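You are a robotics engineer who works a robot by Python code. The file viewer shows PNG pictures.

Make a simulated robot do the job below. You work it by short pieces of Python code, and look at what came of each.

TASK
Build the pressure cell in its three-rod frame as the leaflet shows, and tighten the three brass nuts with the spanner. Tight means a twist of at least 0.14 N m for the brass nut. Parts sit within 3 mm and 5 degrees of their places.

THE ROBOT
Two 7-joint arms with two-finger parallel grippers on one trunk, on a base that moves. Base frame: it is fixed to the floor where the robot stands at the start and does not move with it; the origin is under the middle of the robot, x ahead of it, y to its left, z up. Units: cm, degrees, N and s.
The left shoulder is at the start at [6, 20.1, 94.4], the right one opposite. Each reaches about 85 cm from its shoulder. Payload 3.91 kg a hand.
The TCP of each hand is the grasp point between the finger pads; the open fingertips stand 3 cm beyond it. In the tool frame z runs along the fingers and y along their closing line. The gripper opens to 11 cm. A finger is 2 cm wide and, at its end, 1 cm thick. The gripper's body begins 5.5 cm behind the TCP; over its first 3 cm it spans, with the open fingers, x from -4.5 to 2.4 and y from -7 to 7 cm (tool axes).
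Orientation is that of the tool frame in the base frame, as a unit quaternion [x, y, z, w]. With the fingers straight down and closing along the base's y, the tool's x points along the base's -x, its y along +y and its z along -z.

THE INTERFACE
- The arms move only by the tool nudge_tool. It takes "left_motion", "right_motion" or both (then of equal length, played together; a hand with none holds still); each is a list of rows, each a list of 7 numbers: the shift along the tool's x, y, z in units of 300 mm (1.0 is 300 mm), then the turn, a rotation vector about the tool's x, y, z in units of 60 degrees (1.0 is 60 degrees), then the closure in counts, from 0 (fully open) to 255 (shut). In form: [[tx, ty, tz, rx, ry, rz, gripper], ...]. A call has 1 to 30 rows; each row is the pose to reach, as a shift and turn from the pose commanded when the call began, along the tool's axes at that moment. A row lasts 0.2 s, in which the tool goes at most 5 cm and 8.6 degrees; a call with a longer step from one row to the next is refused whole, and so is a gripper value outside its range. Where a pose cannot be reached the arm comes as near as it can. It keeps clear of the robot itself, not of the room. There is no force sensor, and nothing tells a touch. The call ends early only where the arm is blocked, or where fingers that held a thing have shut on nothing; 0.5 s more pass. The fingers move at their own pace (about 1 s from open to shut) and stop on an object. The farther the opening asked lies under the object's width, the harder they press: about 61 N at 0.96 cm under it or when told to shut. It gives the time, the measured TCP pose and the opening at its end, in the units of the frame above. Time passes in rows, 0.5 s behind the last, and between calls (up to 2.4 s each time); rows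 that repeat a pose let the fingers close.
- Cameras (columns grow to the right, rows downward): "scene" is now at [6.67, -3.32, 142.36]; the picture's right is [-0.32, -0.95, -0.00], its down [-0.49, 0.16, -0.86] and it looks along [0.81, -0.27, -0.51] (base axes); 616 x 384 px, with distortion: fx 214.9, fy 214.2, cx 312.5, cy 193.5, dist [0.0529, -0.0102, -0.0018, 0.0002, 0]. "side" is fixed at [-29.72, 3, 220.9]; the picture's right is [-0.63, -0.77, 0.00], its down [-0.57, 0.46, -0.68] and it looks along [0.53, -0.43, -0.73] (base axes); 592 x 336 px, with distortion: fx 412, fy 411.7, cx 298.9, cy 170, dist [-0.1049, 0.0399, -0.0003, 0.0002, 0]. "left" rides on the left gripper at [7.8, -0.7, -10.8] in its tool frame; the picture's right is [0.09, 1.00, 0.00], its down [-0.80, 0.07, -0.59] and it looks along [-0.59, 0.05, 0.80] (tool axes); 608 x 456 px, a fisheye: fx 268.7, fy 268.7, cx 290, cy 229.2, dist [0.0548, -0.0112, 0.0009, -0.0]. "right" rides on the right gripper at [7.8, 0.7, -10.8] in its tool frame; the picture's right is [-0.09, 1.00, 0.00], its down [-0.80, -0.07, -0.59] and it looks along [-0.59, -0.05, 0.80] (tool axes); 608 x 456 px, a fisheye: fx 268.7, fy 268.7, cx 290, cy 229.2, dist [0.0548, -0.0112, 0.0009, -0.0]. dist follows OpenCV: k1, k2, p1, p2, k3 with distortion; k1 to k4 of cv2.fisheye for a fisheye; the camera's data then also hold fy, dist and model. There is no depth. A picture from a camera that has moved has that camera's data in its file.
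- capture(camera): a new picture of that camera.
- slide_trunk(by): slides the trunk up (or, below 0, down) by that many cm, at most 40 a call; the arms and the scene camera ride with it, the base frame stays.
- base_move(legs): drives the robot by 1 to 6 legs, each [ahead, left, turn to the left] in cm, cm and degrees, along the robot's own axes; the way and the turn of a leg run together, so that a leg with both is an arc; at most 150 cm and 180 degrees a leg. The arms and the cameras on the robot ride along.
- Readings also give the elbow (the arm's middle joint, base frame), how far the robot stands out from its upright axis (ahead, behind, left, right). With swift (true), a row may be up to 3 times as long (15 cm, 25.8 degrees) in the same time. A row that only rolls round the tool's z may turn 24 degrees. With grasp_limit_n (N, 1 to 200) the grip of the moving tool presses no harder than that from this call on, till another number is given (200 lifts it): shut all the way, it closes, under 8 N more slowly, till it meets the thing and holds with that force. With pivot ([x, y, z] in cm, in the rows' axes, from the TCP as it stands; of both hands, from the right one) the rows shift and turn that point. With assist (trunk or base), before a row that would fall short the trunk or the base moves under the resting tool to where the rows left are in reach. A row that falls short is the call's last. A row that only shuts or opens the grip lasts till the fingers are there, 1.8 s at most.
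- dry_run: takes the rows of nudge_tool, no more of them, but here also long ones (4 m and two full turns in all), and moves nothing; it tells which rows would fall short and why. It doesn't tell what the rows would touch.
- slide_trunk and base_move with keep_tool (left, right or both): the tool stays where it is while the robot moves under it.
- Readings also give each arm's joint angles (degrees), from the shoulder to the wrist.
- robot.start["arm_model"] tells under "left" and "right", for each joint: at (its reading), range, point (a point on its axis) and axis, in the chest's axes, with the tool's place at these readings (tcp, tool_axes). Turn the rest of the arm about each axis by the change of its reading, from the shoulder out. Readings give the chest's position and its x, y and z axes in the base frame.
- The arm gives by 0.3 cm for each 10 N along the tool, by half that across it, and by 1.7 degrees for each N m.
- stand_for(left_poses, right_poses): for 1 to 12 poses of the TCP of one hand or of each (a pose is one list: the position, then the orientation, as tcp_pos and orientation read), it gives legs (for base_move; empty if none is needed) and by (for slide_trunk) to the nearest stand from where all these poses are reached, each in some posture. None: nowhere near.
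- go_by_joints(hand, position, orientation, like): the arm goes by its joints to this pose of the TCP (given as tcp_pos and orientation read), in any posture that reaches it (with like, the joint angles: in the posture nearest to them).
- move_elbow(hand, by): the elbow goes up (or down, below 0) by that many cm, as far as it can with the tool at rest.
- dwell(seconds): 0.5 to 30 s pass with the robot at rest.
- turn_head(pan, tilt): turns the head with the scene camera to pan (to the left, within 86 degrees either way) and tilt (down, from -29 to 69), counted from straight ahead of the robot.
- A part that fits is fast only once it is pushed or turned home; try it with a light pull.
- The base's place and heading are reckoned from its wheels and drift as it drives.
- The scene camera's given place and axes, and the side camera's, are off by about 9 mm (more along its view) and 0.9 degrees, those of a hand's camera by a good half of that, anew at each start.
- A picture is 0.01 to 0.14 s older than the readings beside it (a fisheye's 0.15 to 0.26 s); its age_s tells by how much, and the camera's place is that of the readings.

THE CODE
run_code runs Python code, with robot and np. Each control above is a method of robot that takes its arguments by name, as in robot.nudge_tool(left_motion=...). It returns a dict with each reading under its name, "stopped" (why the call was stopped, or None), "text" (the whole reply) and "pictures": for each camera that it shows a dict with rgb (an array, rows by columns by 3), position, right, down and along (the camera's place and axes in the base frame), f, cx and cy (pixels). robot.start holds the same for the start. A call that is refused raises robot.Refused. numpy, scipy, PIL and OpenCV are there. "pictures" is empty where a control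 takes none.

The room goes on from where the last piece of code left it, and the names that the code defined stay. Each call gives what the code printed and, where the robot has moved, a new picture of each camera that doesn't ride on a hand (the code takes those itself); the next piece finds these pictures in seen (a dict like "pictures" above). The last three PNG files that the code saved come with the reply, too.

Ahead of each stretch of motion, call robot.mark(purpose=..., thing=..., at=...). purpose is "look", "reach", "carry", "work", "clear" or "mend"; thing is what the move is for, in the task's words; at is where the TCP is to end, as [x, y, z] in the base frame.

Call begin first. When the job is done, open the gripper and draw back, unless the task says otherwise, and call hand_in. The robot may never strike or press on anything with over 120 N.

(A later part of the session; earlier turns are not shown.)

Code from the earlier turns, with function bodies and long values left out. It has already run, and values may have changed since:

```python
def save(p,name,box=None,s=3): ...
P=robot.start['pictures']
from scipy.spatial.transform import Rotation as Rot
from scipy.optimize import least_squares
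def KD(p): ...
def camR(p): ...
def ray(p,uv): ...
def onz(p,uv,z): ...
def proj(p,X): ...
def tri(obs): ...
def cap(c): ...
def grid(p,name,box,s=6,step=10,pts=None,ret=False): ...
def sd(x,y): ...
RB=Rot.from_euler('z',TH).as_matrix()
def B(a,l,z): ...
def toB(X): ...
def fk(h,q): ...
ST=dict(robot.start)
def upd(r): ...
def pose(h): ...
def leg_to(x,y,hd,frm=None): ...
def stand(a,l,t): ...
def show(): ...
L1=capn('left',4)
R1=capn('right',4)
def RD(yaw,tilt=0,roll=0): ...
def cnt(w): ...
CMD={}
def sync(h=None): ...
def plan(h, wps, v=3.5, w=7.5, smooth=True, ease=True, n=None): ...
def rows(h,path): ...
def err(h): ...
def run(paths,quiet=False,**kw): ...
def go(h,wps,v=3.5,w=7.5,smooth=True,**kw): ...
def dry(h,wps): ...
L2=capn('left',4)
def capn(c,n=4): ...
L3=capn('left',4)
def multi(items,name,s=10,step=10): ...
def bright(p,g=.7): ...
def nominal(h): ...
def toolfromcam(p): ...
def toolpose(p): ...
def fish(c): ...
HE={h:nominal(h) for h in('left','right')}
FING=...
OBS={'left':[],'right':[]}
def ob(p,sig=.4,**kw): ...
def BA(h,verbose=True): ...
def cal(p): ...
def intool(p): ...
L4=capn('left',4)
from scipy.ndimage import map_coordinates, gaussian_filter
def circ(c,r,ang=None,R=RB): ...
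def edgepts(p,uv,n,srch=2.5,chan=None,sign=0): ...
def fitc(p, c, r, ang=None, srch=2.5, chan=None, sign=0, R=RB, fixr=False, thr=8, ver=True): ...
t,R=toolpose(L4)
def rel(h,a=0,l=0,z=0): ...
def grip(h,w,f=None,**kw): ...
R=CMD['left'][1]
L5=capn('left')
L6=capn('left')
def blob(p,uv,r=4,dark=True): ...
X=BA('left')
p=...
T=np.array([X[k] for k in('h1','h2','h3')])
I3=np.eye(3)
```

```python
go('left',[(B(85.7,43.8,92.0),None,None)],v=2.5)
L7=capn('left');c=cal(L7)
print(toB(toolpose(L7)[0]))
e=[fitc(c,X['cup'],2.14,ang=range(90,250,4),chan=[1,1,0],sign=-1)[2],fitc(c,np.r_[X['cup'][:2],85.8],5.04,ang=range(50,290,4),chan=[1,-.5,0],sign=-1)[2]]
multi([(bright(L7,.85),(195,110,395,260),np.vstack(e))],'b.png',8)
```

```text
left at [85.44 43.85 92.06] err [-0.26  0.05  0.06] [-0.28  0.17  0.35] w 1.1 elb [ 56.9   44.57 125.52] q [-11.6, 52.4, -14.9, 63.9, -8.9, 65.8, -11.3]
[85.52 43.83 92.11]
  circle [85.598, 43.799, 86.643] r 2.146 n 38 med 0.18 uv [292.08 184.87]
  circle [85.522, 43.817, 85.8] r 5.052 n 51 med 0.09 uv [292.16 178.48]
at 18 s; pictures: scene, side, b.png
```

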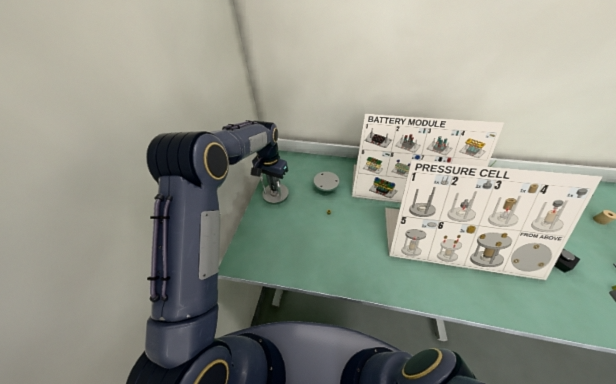

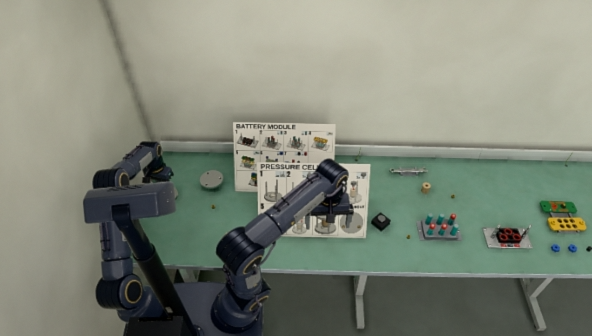

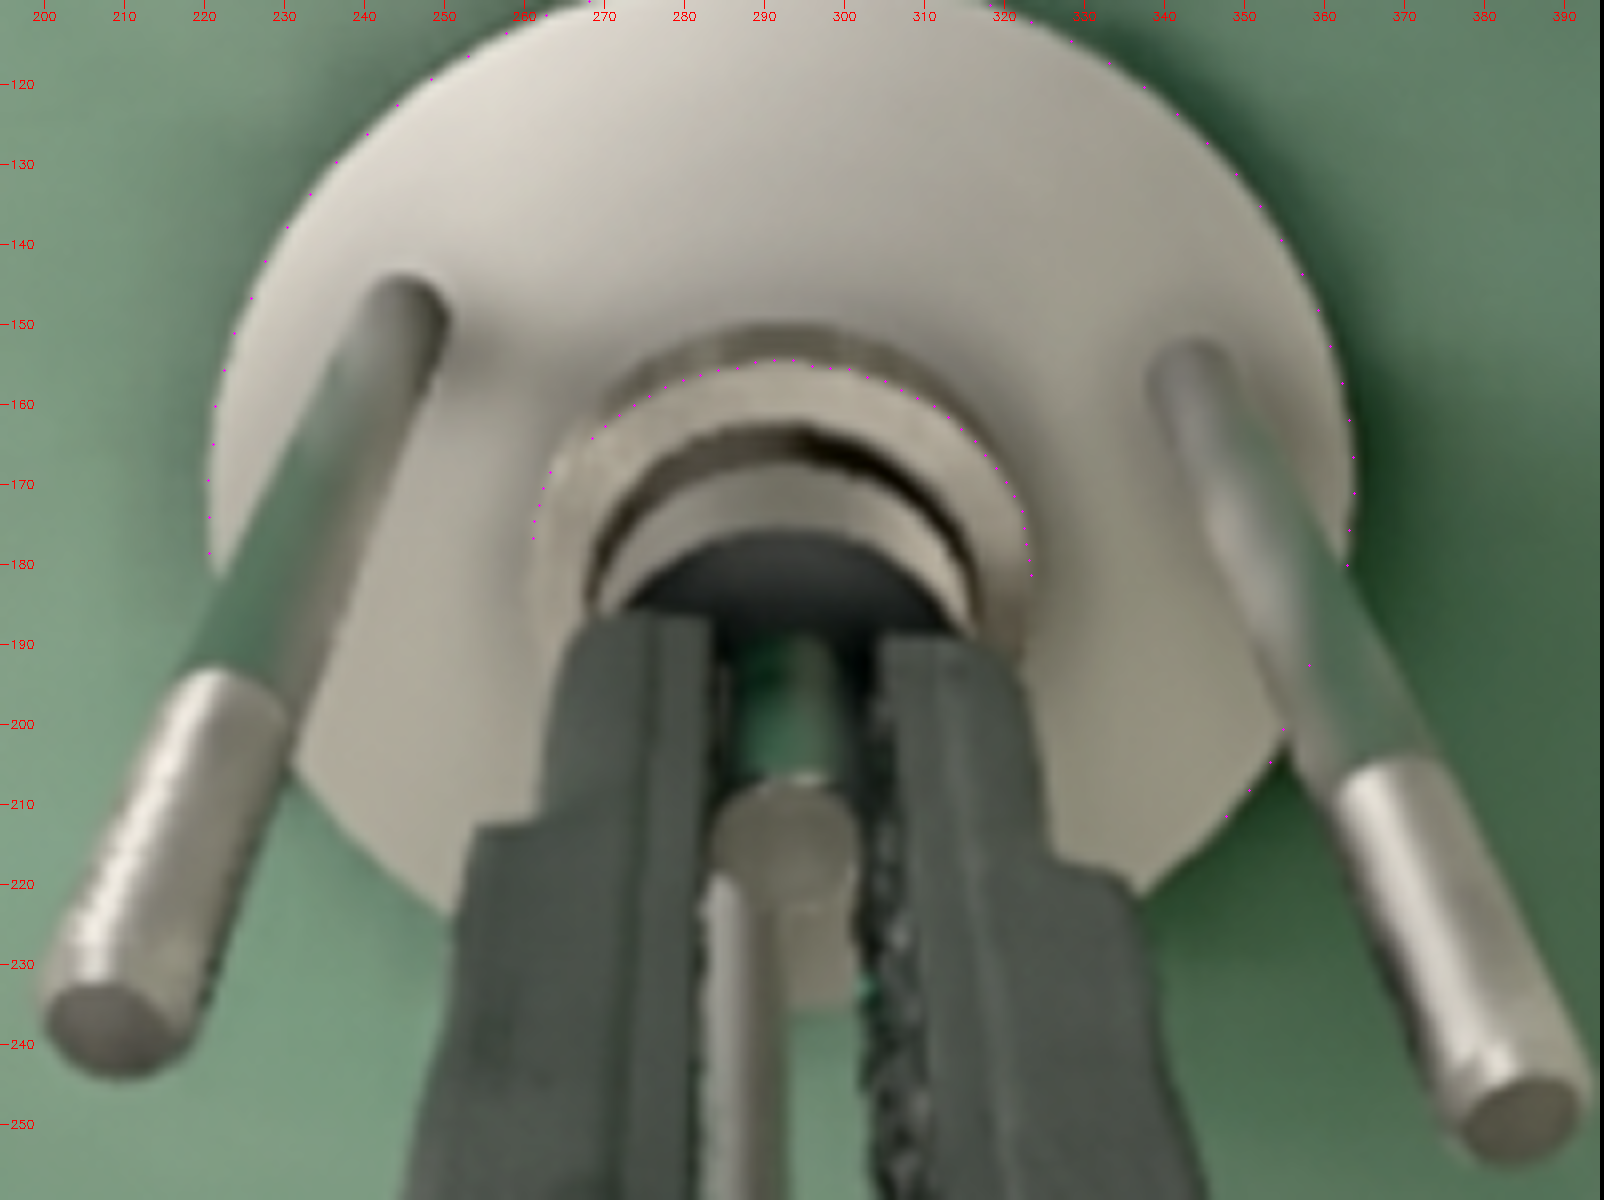

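```python
def unob(h,*names): OBS[h]=[o for o in OBS[h] if o[1] not in names]
unob('left','cup','disc','Bb')
ob(L1,.2,cup=(359.38,229.86),base=(358.67,227.46));ob(L6,.2,cup=(289.85,143.64),base=(289.9,140.47));ob(L7,.2,cup=(292.08,184.87),base=(292.16,178.48));ob(L2,.2,base=(332.8,212.93),disc=(296.94,139.16));ob(L3,.2,base=(347.47,272.53),disc=(298.96,176.58));ob(L4,.2,disc=(293.76,196.65))
ob(L7,At=(208.3,238.5),Bt=(384.6,249.6))
X=BA('left')
t,R=toolpose(L7)
cc=fitc(cal(L7),X['cup'],2.14,ang=range(90,250,4),chan=[1,1,0],sign=-1)[0];cb=fitc(cal(L7),X['base'],5.04,ang=range(50,290,4),chan=[1,-.5,0],sign=-1)[0]
fitc(cal(L7),X['cup'],1.6,ang=range(100,240,4),chan=[1,1,0],sign=1)
for z in (4.75,4.85,4.95):
    c_,r_,_=fitc(intool(L6),[-.1,0,z],1.527,ang=range(-55,56,4),R=I3,fixr=True);print(toB(t+R@c_))
for p in (L2,L3,L4): fitc(cal(p),X['disc'],1.52,chan=[1,-1,0],sign=-1,thr=4)
```

```text
he [ 0.19 -0.23  0.03 -0.15  0.33 -0.24 -0.05 -0.    0.06] sd [0.04 0.03 0.07 0.11 0.11 0.11 0.01 0.04 0.01] cost 17.893832193413125 n 70
At [83.05 40.98 95.33] [0.05 0.06 0.1 ] [[0.1, 0.6], [-0.3, 0.1], [0.1, -0.0], [-0.0, -0.1]]
Ath [83.06 40.97 92.39] [0.19 0.13 0.3 ] [[-0.0, 0.1], [-0.0, -0.1]]
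Bt [84.45 47.48 95.31] [0.08 0.05 0.12] [[0.4, 0.5], [0.0, 0.1], [0.1, 0.0], [-0.1, -0.1]]
Bth [84.72 47.54 92.16] [0.34 0.12 0.43] [[0.0, 0.3], [-0.0, -0.1]]
Ct [89.41 43.01 95.17] [0.11 0.12 0.21] [[-0.0, 0.0], [0.0, -0.1]]
base [85.55 43.82 85.84] [0.05 0.05 0.11] [[0.0, -0.1], [0.0, -0.0], [0.0, 0.0], [-0.1, 0.0], [-0.0, 0.0]]
cup [85.57 43.81 86.8 ] [0.06 0.06 0.15] [[0.0, -0.2], [-0.0, -0.1], [0.0, 0.1]]
disc [73.97 39.57 86.02] [0.08 0.08 0.23] [[-0.0, -0.0], [-0.0, 0.0], [0.0, -0.0]]
h1 [93.23 20.91 88.54] [0.08 0.14 0.15] [[-0.1, -0.2], [0.2, 0.1], [-0.1, 0.0]]
h2 [89.46 26.33 88.55] [0.07 0.12 0.16] [[0.0, -0.0], [-0.0, 0.0]]
h3 [96.07 26.87 88.48] [0.08 0.15 0.17] [[0.0, -0.0], [-0.0, 0.1]]
lf1 [66.43  1.69 84.97] [0.17 0.25 0.34] [[-0.1, 0.2], [0.0, -0.1]]
lf2 [89.18 14.13 84.94] [0.16 0.37 0.43] [[-0.0, 0.4], [-0.0, -0.3]]
lf3 [86.11  1.06 84.32] [0.23 0.88 0.56] [[0.2, 0.2], [-0.2, -0.2]]
nut1 [80.05 22.14 85.86] [0.06 0.09 0.11] [[-0.2, -0.1], [0.1, 0.1], [-0.1, 0.1], [-0.0, 0.0], [0.1, -0.2]]
pin [74.06 39.55 87.82] [0.08 0.08 0.2 ] [[-0.1, -0.2], [-0.1, -0.1], [-0.0, 0.1], [0.1, 0.0]]
fing [ 0.01  0.26 -0.03  0.15  0.43 -0.54  0.14 -0.05  0.29  0.04 -0.06  0.01 -0.46  0.01  0.14 -0.22 -0.11 -0.17 -0.52 -0.22 -0.2   0.56  0.34  0.11]
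[[-0.    0.02  0.02  0.02  0.    0.02]
 [-0.02 -0.05 -0.   -0.02  0.01  0.  ]
 [ 0.01 -0.06  0.04 -0.03 -0.01 -0.01]
 [ 0.02  0.03  0.    0.   -0.    0.  ]
 [-0.05  0.1  -0.04  0.05  0.02 -0.03]
 [ 0.04 -0.04 -0.02 -0.01 -0.03  0.  ]]
  circle [85.522, 43.807, 86.802] r 2.13 n 38 med 0.17 uv [292.05 184.95]
  circle [85.499, 43.823, 85.845] r 5.039 n 51 med 0.09 uv [292.16 178.49]
  circle [85.501, 43.793, 86.802] r 1.602 n 35 med 0.19 uv [291.8  184.69]
  circle [-0.088, 0.015, 4.75] r 1.527 n 28 med 0.09 uv [292.24 189.71]
[85.59 43.81 87.36]
  circle [-0.128, 0.023, 4.85] r 1.527 n 28 med 0.09 uv [292.28 189.54]
[85.63 43.81 87.26]
  circle [-0.168, 0.03, 4.95] r 1.527 n 28 med 0.1 uv [292.32 189.38]
[85.67 43.8  87.16]
  circle [73.959, 39.626, 86.024] r 1.515 n 60 med 0.11 uv [296.95 139.16]
  circle [73.895, 39.611, 86.024] r 1.509 n 60 med 0.2 uv [298.97 176.57]
  circle [73.976, 39.533, 86.024] r 1.507 n 51 med 0.22 uv [293.78 196.67]
at 18 s; pictures: none, as the robot has not moved
```

```python
go('left',[(rel('left',-.03,0,-1.35),None,None)],v=.4)
L8=capn('left');c=cal(L8)
print(toB(toolpose(L8)[0]))
fitc(c,X['cup'],2.14,ang=range(110,230,4),chan=[1,1,0],sign=-1);fitc(c,X['base'],5.04,ang=range(50,290,4),chan=[1,-.5,0],sign=-1)
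multi([(bright(L7,.85),(250,140,340,240)),(bright(L8,.85),(250,140,340,240))],'b.png',8)
```

```text
left at [85.44 43.87 91.37] err [-0.23  0.07  0.72] [-0.03  0.11  0.2 ] w 1.1 elb [ 57.32  44.57 125.3 ] q [-11.3, 53.1, -14.9, 64.4, -9.0, 64.5, -11.3]
[85.55 43.83 91.34]
  circle [85.704, 43.821, 86.802] r 2.142 n 30 med 0.09 uv [292.39 192.19]
  circle [85.693, 43.825, 85.845] r 5.104 n 51 med 0.09 uv [292.31 185.34]
at 19 s; pictures: scene, side, b.png
```

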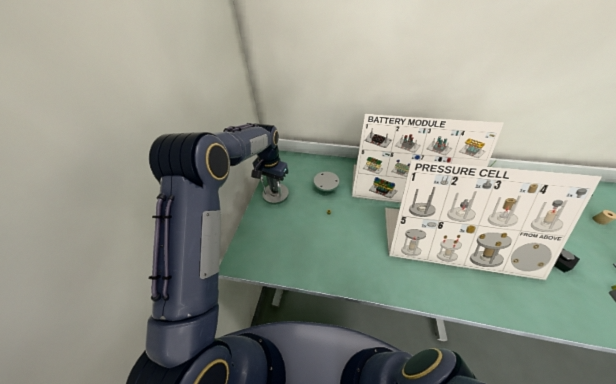

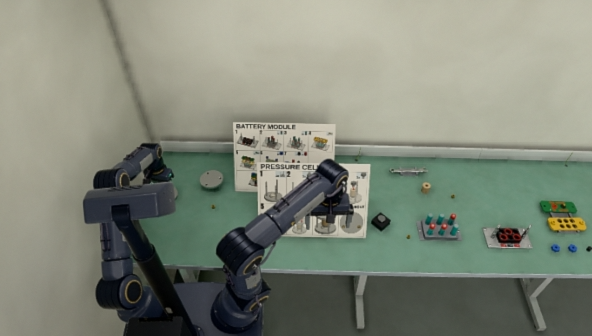

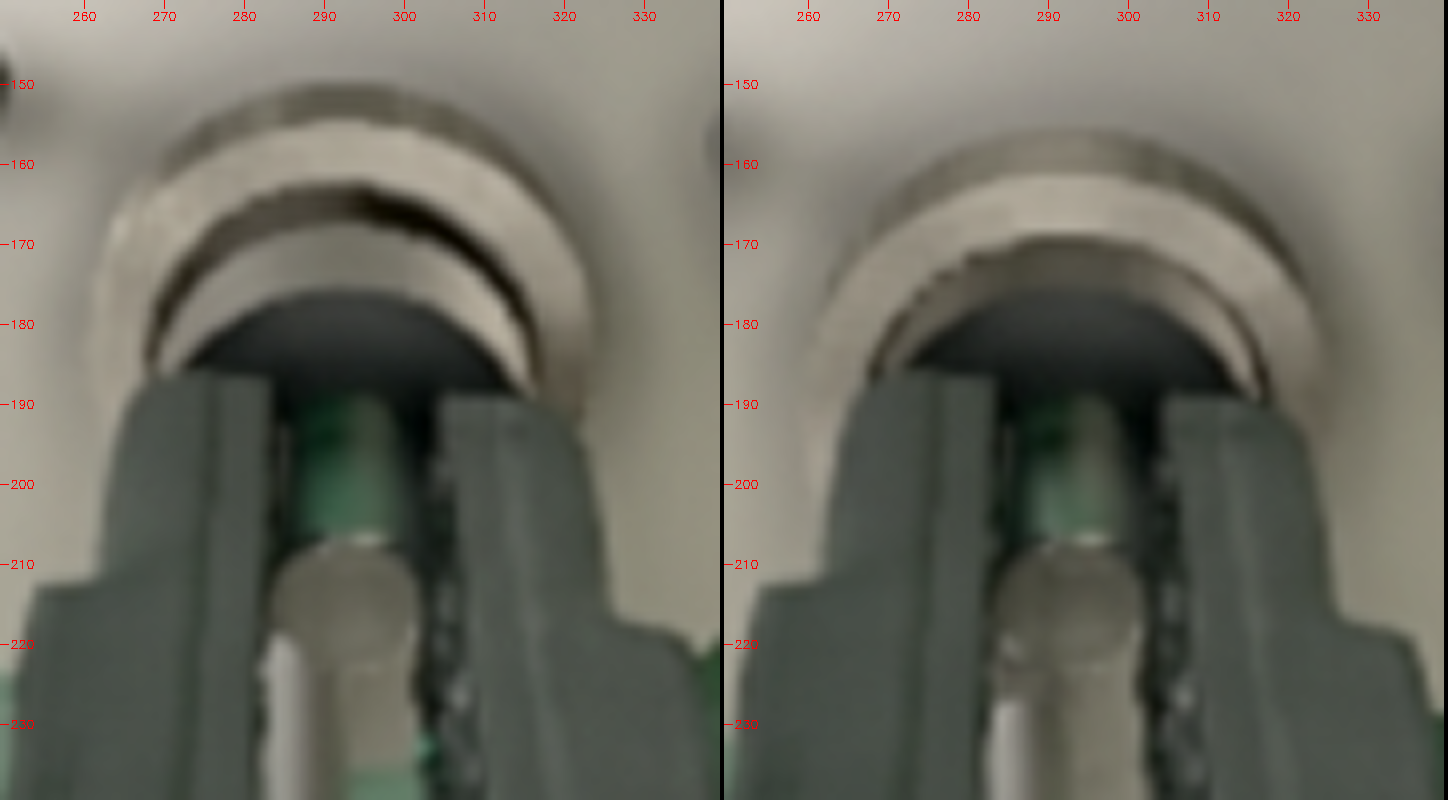

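```python
robot.mark(purpose='clear',thing='lower piston',at=B(85,43.8,102).tolist())
p=rel('left',z=.6);R=CMD['left'][1]
run({'left':[(p,R,0),(p,R,2.6),(p,R,2.6)]})
go('left',[(rel('left',z=10.5),None,None)],v=3)
L9=capn('left');c=cal(L9)
fitc(c,X['cup'],2.14,chan=[1,1,0],sign=-1);fitc(c,X['base'],5.04,chan=[1,-.5,0],sign=-1)
multi([(bright(L9,.85),(220,80,360,240))],'b.png',7)
```

```text
left at [85.48 43.74 91.3 ] err [-0.19 -0.06  0.05] [-0.06  0.22  0.2 ] w 2.59 elb [ 57.31  44.55 125.4 ] q [-11.4, 53.0, -14.9, 64.4, -9.0, 64.7, -11.2]
left at [ 85.6   43.79 101.78] err [-0.07 -0.01  0.03] [-0.06  0.22  0.2 ] w 2.59 elb [ 55.01  44.36 127.92] q [-14.3, 47.2, -14.7, 55.7, -9.4, 79.8, -11.5]
  circle [85.607, 43.877, 86.802] r 2.112 n 60 med 0.1 uv [291.74 140.87]
  circle [85.579, 43.866, 85.845] r 5.05 n 55 med 0.09 uv [291.52 137.83]
at 21 s; pictures: scene, side, b.png
```

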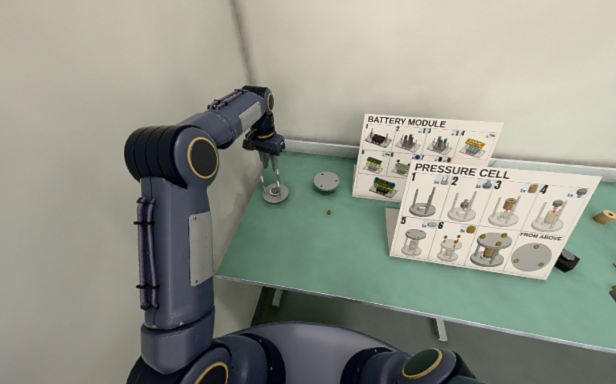

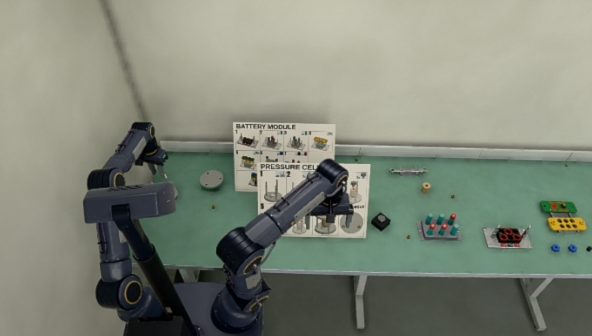

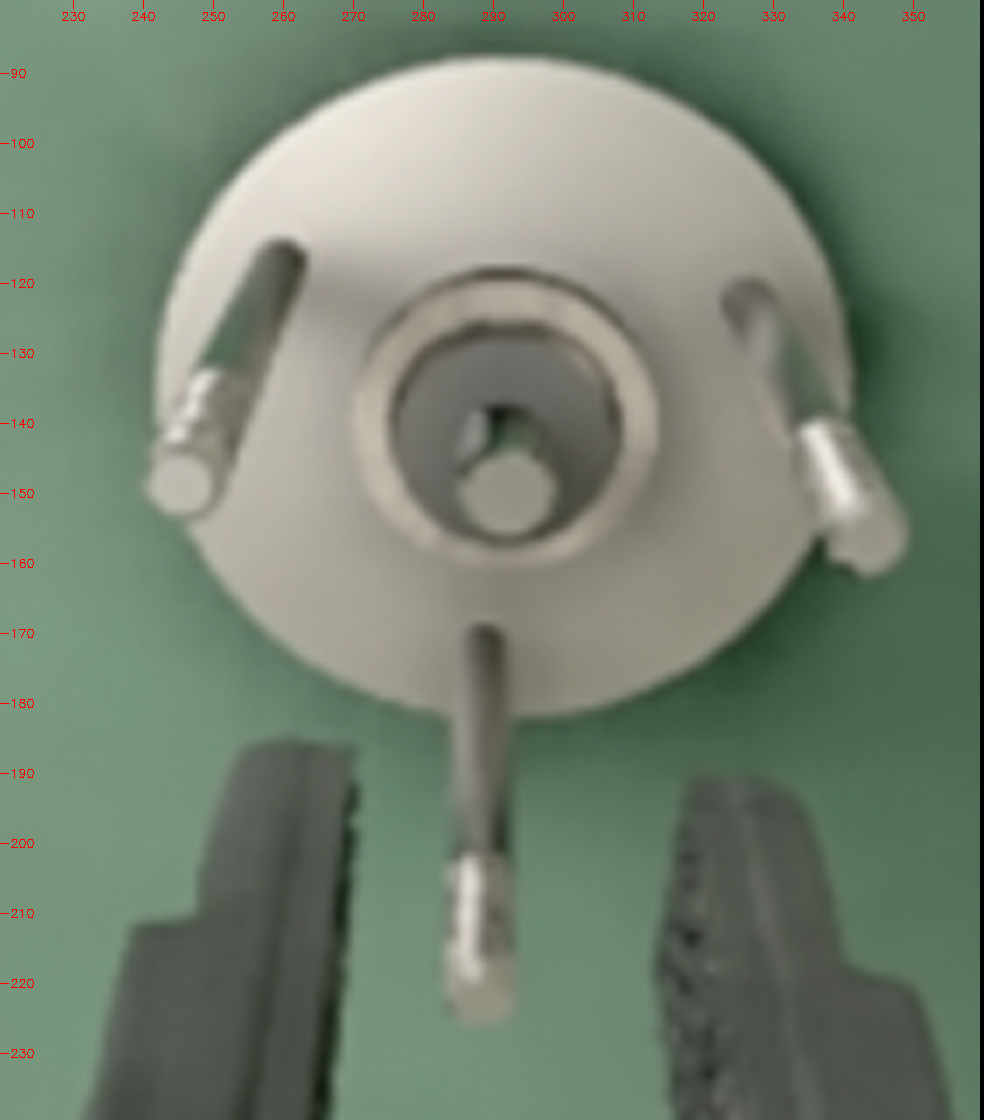

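```python
XF=dict(X)
ob(L9,.2,cup=(291.74,140.87),base=(291.52,137.83));ob(L9,At=(245.3,149),Bt=(343.8,157.3),Ct=(288.2,222))
XF=BA('left',False)
for z in (89.2,89.4,89.6): fitc(cal(L9),np.r_[XF['cup'][:2],z],.56,chan=[1,1,0],sign=-1)
robot.mark(purpose='reach',thing='cylinder and upper piston of the pressure cell',at=B(74,-47.5,92).tolist())
wl=[(B(78,41,112),RD(5),3.5),(B(66,32,118),RD(45),4.8)];wr=[(B(72,5,118),RD(5),5.5)]
pl=plan('left',wl);pr=plan('right',wr);n=max(len(pl),len(pr))
run({'left':plan('left',wl,n=n),'right':plan('right',wr,n=n)})
def drive(*stands):
    legs=[];f=ST['robot x, y, heading']
    for s in stands: legs.append(leg_to(*stand(*s),frm=f));f=stand(*s)
    upd(robot.base_move(legs=legs));sync();show()
drive((28,-57,2))
La=capn('left');Ra=capn('right');save(np.hstack([La['rgb'],Ra['rgb']])[:320],'a.png',s=1.6)
```

```text
he [ 0.2  -0.23  0.03 -0.14  0.32 -0.25 -0.05 -0.    0.06] sd [0.04 0.03 0.07 0.11 0.11 0.1  0.01 0.04 0.01] cost 19.562560621342993 n 80
  circle [85.728, 43.878, 89.2] r 0.57 n 60 med 0.22 uv [292.16 149.99]
  circle [85.657, 43.886, 89.4] r 0.565 n 60 med 0.21 uv [292.17 149.97]
  circle [85.589, 43.892, 89.6] r 0.56 n 60 med 0.21 uv [292.16 149.99]
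left at [ 65.86  32.07 118.08] err [-0.14  0.07  0.08] [-0.01 -0.16 -0.13] w 4.71 elb [ 37.13  44.67 137.38] q [-49.9, 17.3, -22.0, 80.9, -11.3, 92.4, 68.9]
right at [ 71.92   5.12 118.18] err [-0.08  0.12  0.18] [-0.06 -0.15  0.09] w 5.4 elb [ 47.71 -13.74 131.73] q [20.8, 22.9, 58.8, 76.6, -36.3, 102.4, 33.0]
base [ 27.15 -56.28] 1.6 chest z 104.47 t 29.3
left tcp [ 67.15 -46.3  118.13] w 4.71 x [-0.748, -0.663, -0.002] z [0.004, -0.002, -1.0] elb [ 39.29 -31.81 137.06] q [-49.9, 17.4, -22.0, 80.9, -11.3, 92.4, 68.9]
right tcp [ 71.51 -73.56 118.03] w 5.4 x [-1.0, -0.031, 0.0] z [0.0, 0.0, -1.0] elb [ 46.45 -90.89 132.16] q [20.9, 22.9, 58.8, 76.6, -36.3, 102.3, 32.9]
at 29 s; pictures: scene, side, a.png
```

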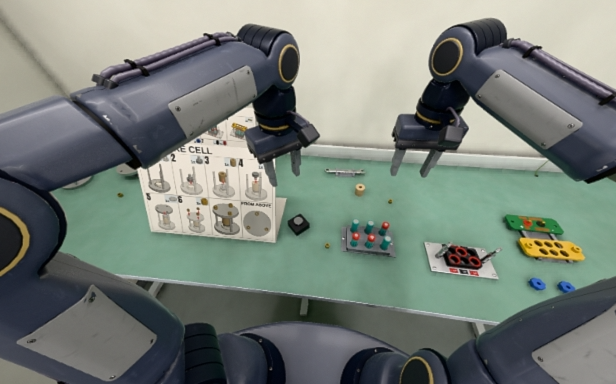

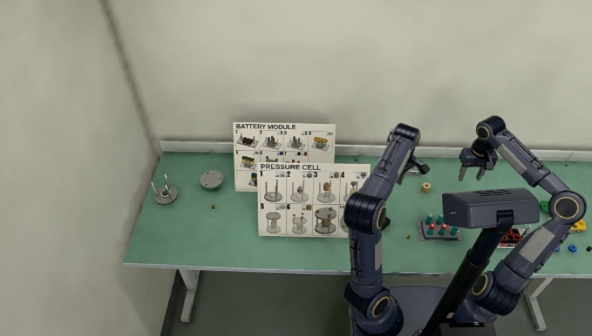

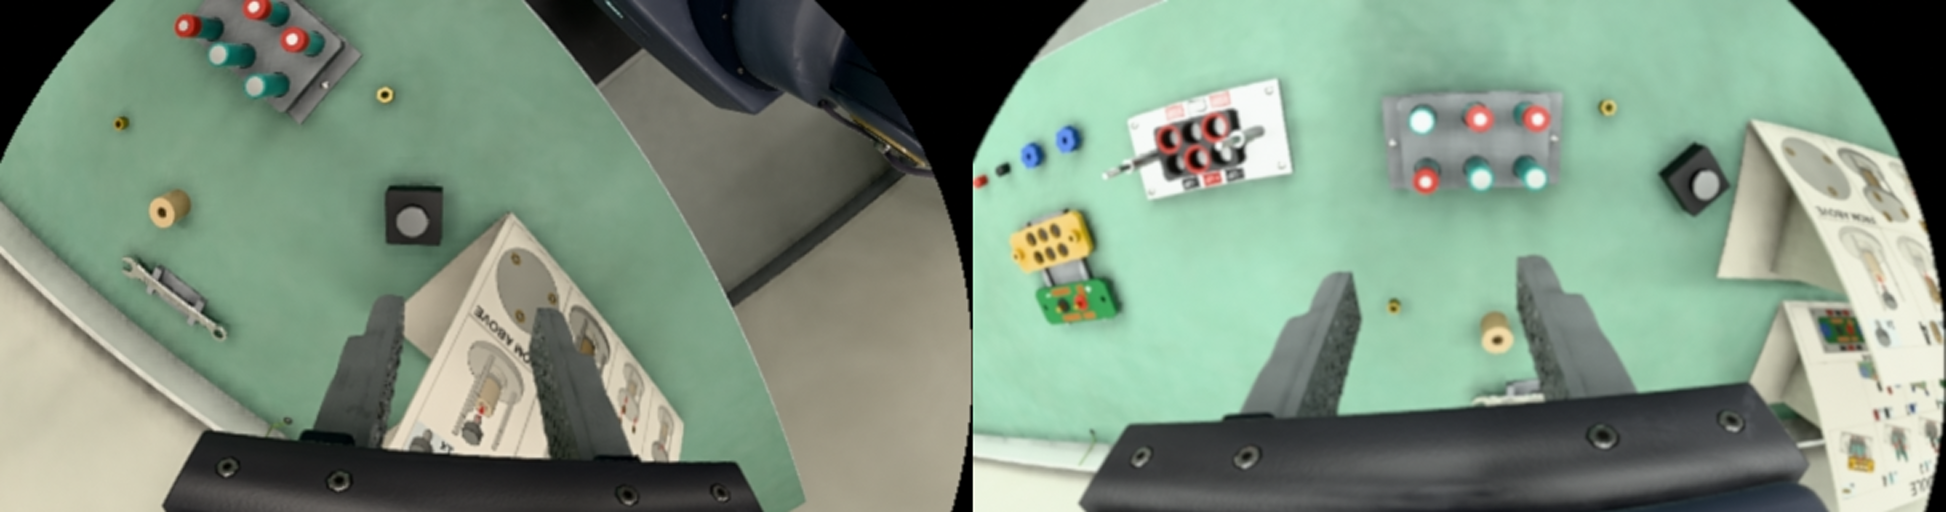

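```python
multi([(bright(La,.85),(60,65,155,220)),(bright(La,.85),(225,45,335,200))],'a.png',8)
multi([(Ra,(200,150,370,255)),(Ra,(385,55,500,185))],'b.png',6)
multi([(P['right'],(165,165,215,225)),(R1,(165,165,215,225)),(P['right'],(375,145,425,205)),(R1,(375,145,425,205))],'c.png',9)
Ca=capn('scene')
```

```text
at 29 s; pictures: a.png, b.png, c.png
```

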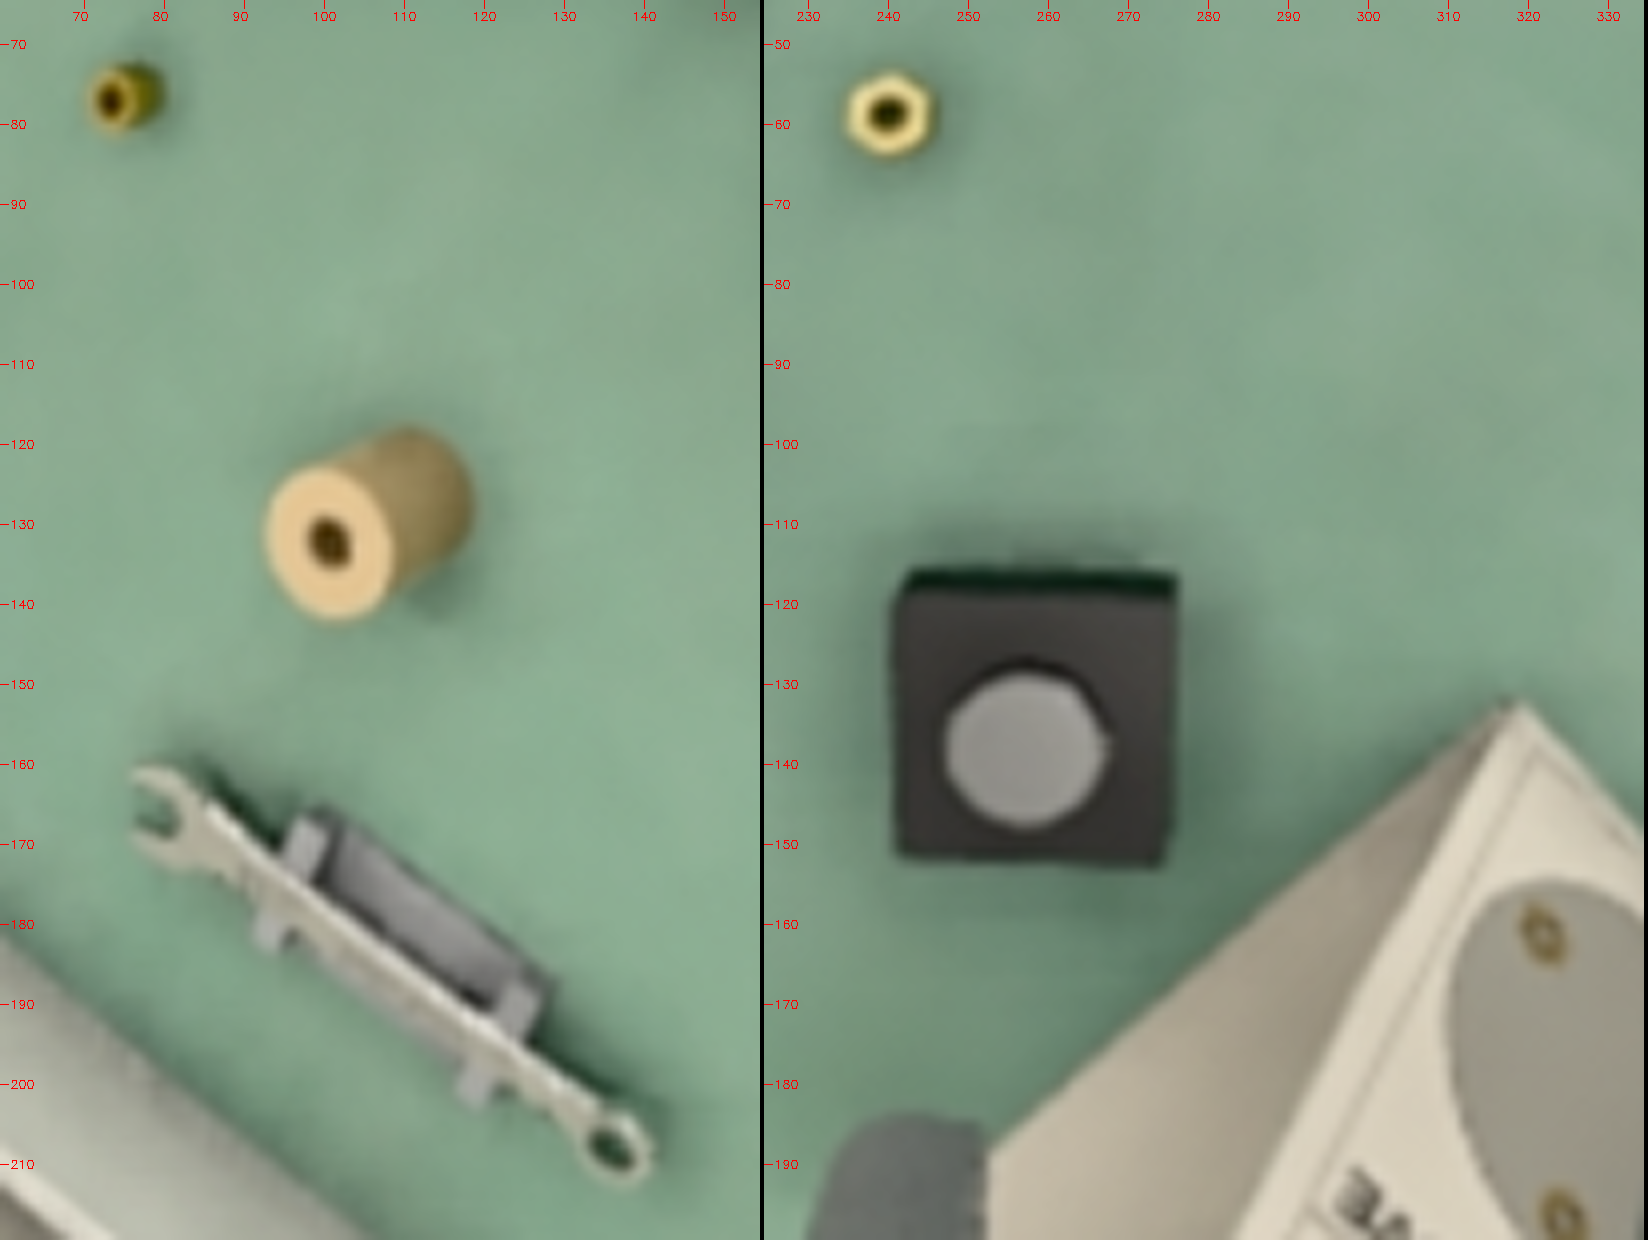

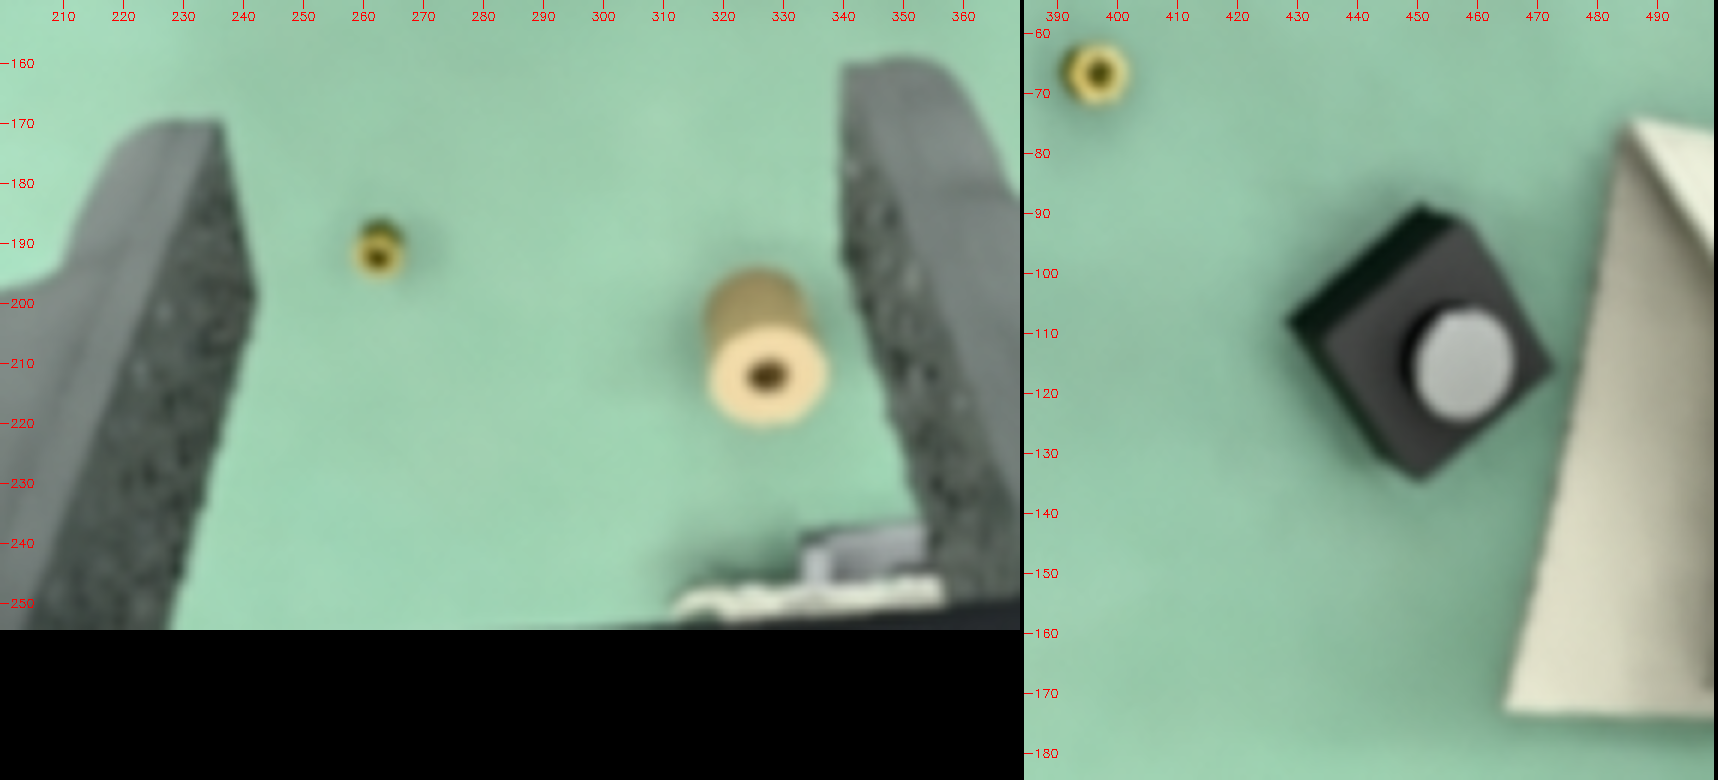

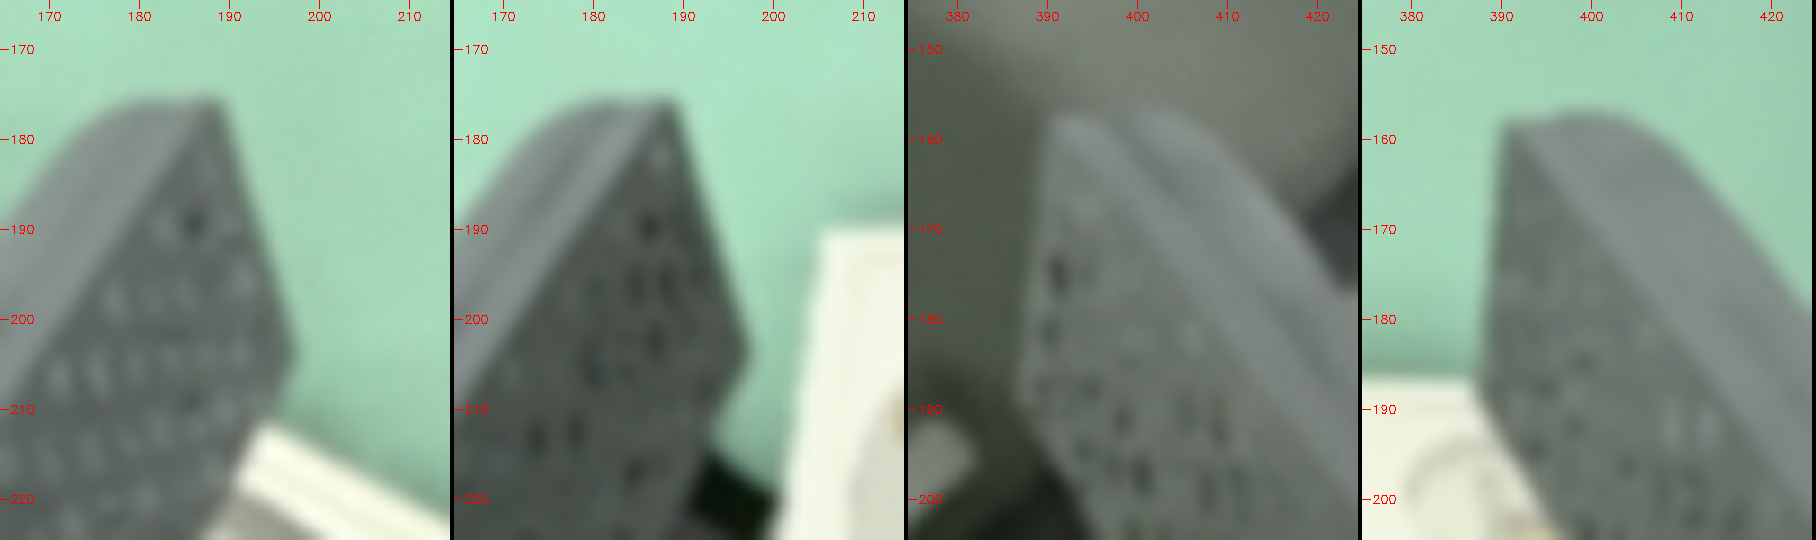

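```python
FING['right']=[(10.98,1,-1,(189.3,175.2)),(10.98,-1,-1,(197.8,204.3)),(10.98,1,1,(390,157.7)),(10.98,-1,1,(386.7,188.3)),(5.4,1,-1,(236.3,169.3)),(5.4,-1,-1,(242.8,199.3)),(5.4,1,1,(339.7,159.8)),(5.4,-1,1,(339,190.5))]
ob(La,nut2=blob(La,(240,58.7),3),nut3=(73.3,77.2),cyl=blob(La,(100.7,132.3)),up=(257.2,138.1),lfr=(319.3,132.2),bk1=(240.3,118.3),bk2=(276.3,119.5),bk3=(274.7,153),bk4=(240.8,151.7))
ob(Ra,nut2=blob(Ra,(397,66.7),3),nut3=(262.4,192.4),cyl=blob(Ra,(327.5,212)),up=(457.8,115.3),lfr=(485,74),bk1=(434.3,111.7),bk2=(458.5,91.3),bk3=(473,116),bk4=(450.5,135.3))
def BA2(show=None):
    obs=OBS['left']+OBS['right'];names=sorted({o[1] for o in obs if sum(q[1]==o[1] for q in obs)>1});obs=[o for o in obs if o[1] in names];views=[]
    for o in obs:
        if not any(o[0] is v for v in views): views.append(o[0])
    vi=np.array([[i for i,v in enumerate(views) if v is o[0]][0] for o in obs]);ni=np.array([names.index(o[1]) for o in obs]);hi=np.array([int(o[0]['hand']=='right') for o in obs])
    UV=np.array([o[2] for o in obs]);SG=np.array([o[3] for o in obs])[:,None]
    X0=np.array([tri([(o[0],o[2]) for o in obs if o[1]==n])[0] for n in names]);TP=[toolpose(v) for v in views];Tt=np.array([t[0] for t in TP]);TR=np.array([t[1] for t in TP]);nv=len(views);H=('left','right');NM=[nominal(h) for h in H]
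    def he(x): return np.array([NM[k][0]+x[6*k:6*k+3] for k in(0,1)]),np.array([Rot.from_rotvec(np.radians(x[6*k+3:6*k+6])).as_matrix()@NM[k][1] for k in(0,1)])
    def f(x):
        t,R=he(x);dv=x[15:15+6*nv].reshape(-1,6);X=x[15+6*nv:].reshape(-1,3)
        T=Tt+dv[:,:3];Q=Rot.from_rotvec(np.radians(dv[:,3:])).as_matrix()@TR
        c=np.einsum('ni,nij->nj',np.einsum('ni,nij->nj',X[ni]-T[vi],Q[vi])-t[hi],R[hi]);res=[((fish(c)-UV)/SG).ravel()]
        for k,h in enumerate(H): res.append(((fish((np.array([[sx*(1+x[12]),sy*(w/2+x[14]),3+x[13]] for w,sx,sy,uv in FING[h]])-t[k])@R[k])-[q[3] for q in FING[h]])/.5).ravel())
        return np.r_[np.concatenate(res),x[:12]/.45,x[12]/.1,x[13]/.04,x[14]/.04,(dv/[.06,.06,.06,.07,.07,.07]).ravel()]
    s=least_squares(f,np.r_[np.zeros(15+6*nv),X0.ravel()]);x=s.x;sd_=np.sqrt(np.diag(np.linalg.inv(s.jac.T@s.jac)));t,R=he(x)
    for k,h in enumerate(H): HE[h]=(t[k],R[k])
    X=dict(zip(names,x[15+6*nv:].reshape(-1,3)))
    print('he',x[:15],'\nsd',sd_[:15],'cost',round(s.cost,1),'n',len(s.fun)-len(x))
    for n in (show or []):
        i=names.index(n);print(n,toB(X[n]),sd_[15+6*nv+3*i:][:3],[(s.fun[2*j:2*j+2]*o[3]).round(1).tolist() for j,o in enumerate(obs) if o[1]==n])
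    return X
X=BA2('nut2 nut3 cyl up lfr bk1 bk2 bk3 bk4'.split())
print('back foot',toB(onz(cal(Ra),(464.3,173),84.7)))
fitc(cal(La),X['cyl'],1.6);fitc(cal(La),X['cyl'],.6);fitc(cal(La),X['up'],1.5)
for uv in((79.5,166.5),(136,208.3)): print(toB(onz(cal(La),uv,87)))
multi([(Ra,(470,60,608,330)),(Ca,(230,110,350,260))],'a.png',4,20)
```

```text
he [ 0.2  -0.24  0.01 -0.16  0.32 -0.24 -1.26 -0.08  0.54 -0.12 -0.51  0.31 -0.05 -0.    0.07] 
sd [0.04 0.03 0.07 0.11 0.12 0.1  0.06 0.09 0.07 0.31 0.23 0.16 0.01 0.04 0.01] cost 29.6 n 105
nut2 [ 67.13 -57.09  86.51] [0.11 0.11 0.47] [[0.2, -0.2], [0.0, 0.3]]
nut3 [ 88.1  -79.38  86.32] [0.15 0.43 0.58] [[0.1, -0.1], [0.0, 0.2]]
cyl [ 91.49 -68.    88.63] [0.22 0.32 0.5 ] [[-0.0, 0.1], [-0.0, -0.1]]
up [ 73.59 -46.85  89.06] [0.21 0.1  0.53] [[0.0, -0.0], [0.0, 0.0]]
lfr [ 66.45 -40.19  85.75] [0.24 0.16 0.68] [[0.2, -0.2], [-0.0, 0.3]]
bk1 [ 73.49 -50.74  88.03] [0.18 0.11 0.51] [[-0.2, 0.3], [-0.0, -0.3]]
bk2 [ 69.76 -46.74  88.  ] [0.19 0.1  0.54] [[-0.3, 0.4], [-0.0, -0.5]]
bk3 [ 73.67 -43.04  88.04] [0.26 0.1  0.6 ] [[0.0, -0.0], [0.0, 0.1]]
bk4 [ 77.32 -47.03  88.24] [0.25 0.11 0.55] [[0.1, -0.1], [0.0, 0.1]]
back foot [ 86.01 -39.56  84.7 ]
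  circle [91.56, -68.007, 88.63] r 1.705 n 60 med 0.1 uv [100.54 132.58]
  circle [91.506, -67.982, 88.63] r 0.56 n 60 med 0.09 uv [100.76 132.44]
  circle [73.634, -46.842, 89.062] r 1.474 n 60 med 0.1 uv [257.05 138.32]
[102.58 -69.6   87.  ]
[101.72 -54.82  87.  ]
at 29 s; pictures: a.png
```

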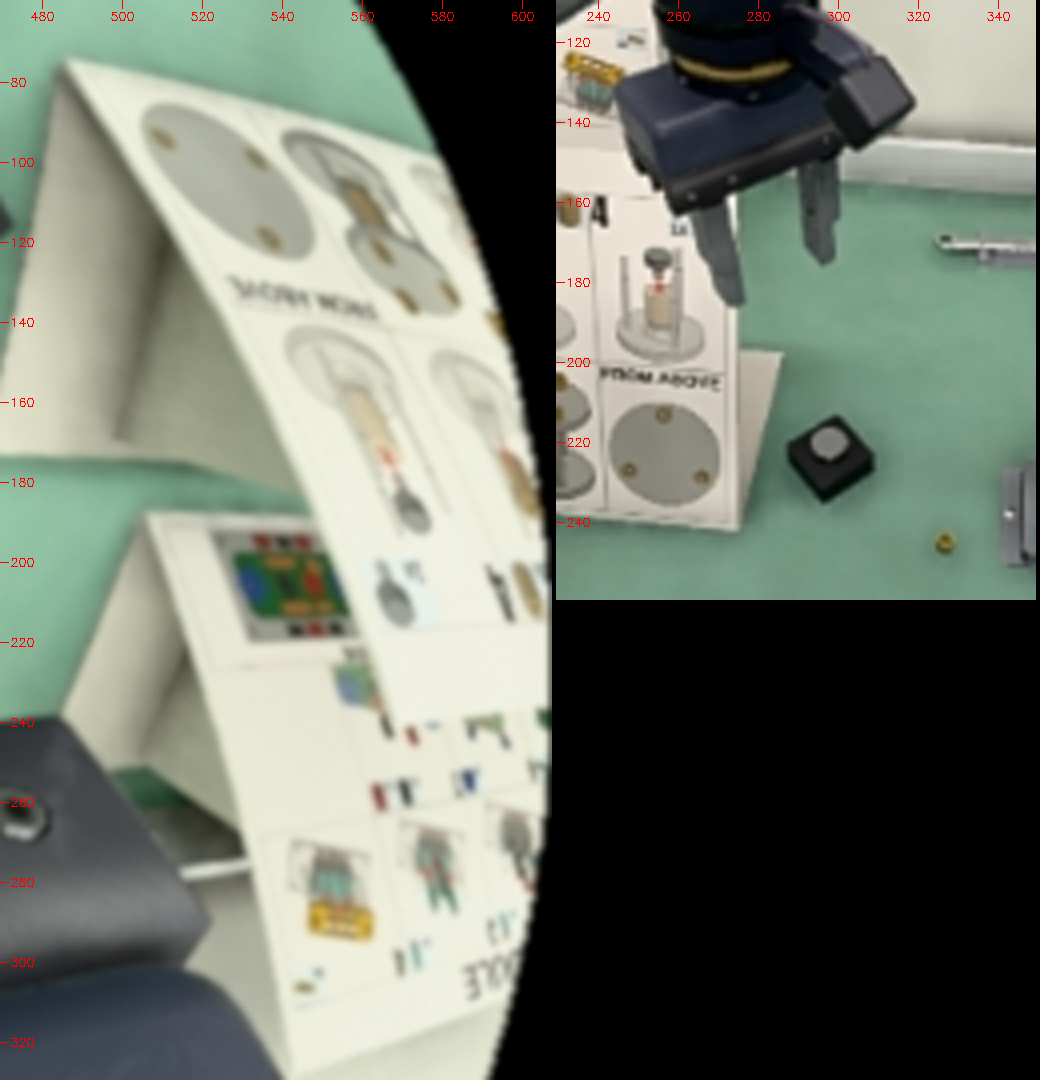

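```python
c=cal(Ra);d=toB(ray(c,(567,240)));o=toB(c['position']);print('leaflet top corner',o+d*(-40.1-o[1])/d[1])
def go2(wl,wr,v=3.5,w=7.5,**kw):
    n=max(len(plan('left',wl,v,w)),len(plan('right',wr,v,w)))
    return run({'left':plan('left',wl,v,w,n=n),'right':plan('right',wr,v,w,n=n)},**kw)
wl=[(B(71.5,-48.5,112),RD(90),4.8),(B(73.6,-47.2,98),None,4.8)];wr=[(B(89,-69,106),RD(5),5.4),(B(91.5,-68,97),None,5.4)]
dry('left',wl+[(B(73.6,-46.8,90.5),None,None)]);dry('right',wr+[(B(91.5,-68,89),None,None)])
go2(wl,wr)
Lb=capn('left');Rb=capn('right');save(np.hstack([Lb['rgb'],Rb['rgb']])[:320],'a.png',s=1.6)
multi([(bright(Lb,.8),(240,120,350,230),proj(cal(Lb),np.array([X[k] for k in 'up bk1 bk2 bk3 bk4'.split()]))),(Rb,(240,110,350,270),[proj(cal(Rb),X['cyl'])])],'b.png',8)
```

```text
leaflet top corner [ 81.53 -40.1  111.36]
every row is in reach
every row is in reach
left at [ 73.57 -47.15  97.88] err [-0.03  0.05 -0.12] [ 0.4   0.32 -0.03] w 4.71 elb [ 47.72 -39.39 134.66] q [-42.6, 36.8, -29.1, 93.6, -2.7, 59.8, 107.6]
right at [ 91.63 -67.8   96.9 ] err [ 0.13  0.2  -0.1 ] [ 0.09 -0.21  0.09] w 5.4 elb [ 64.29 -83.07 117.72] q [5.0, 63.5, 44.9, 46.6, -57.9, 90.0, 24.0]
at 32 s; pictures: scene, side, a.png, b.png
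```

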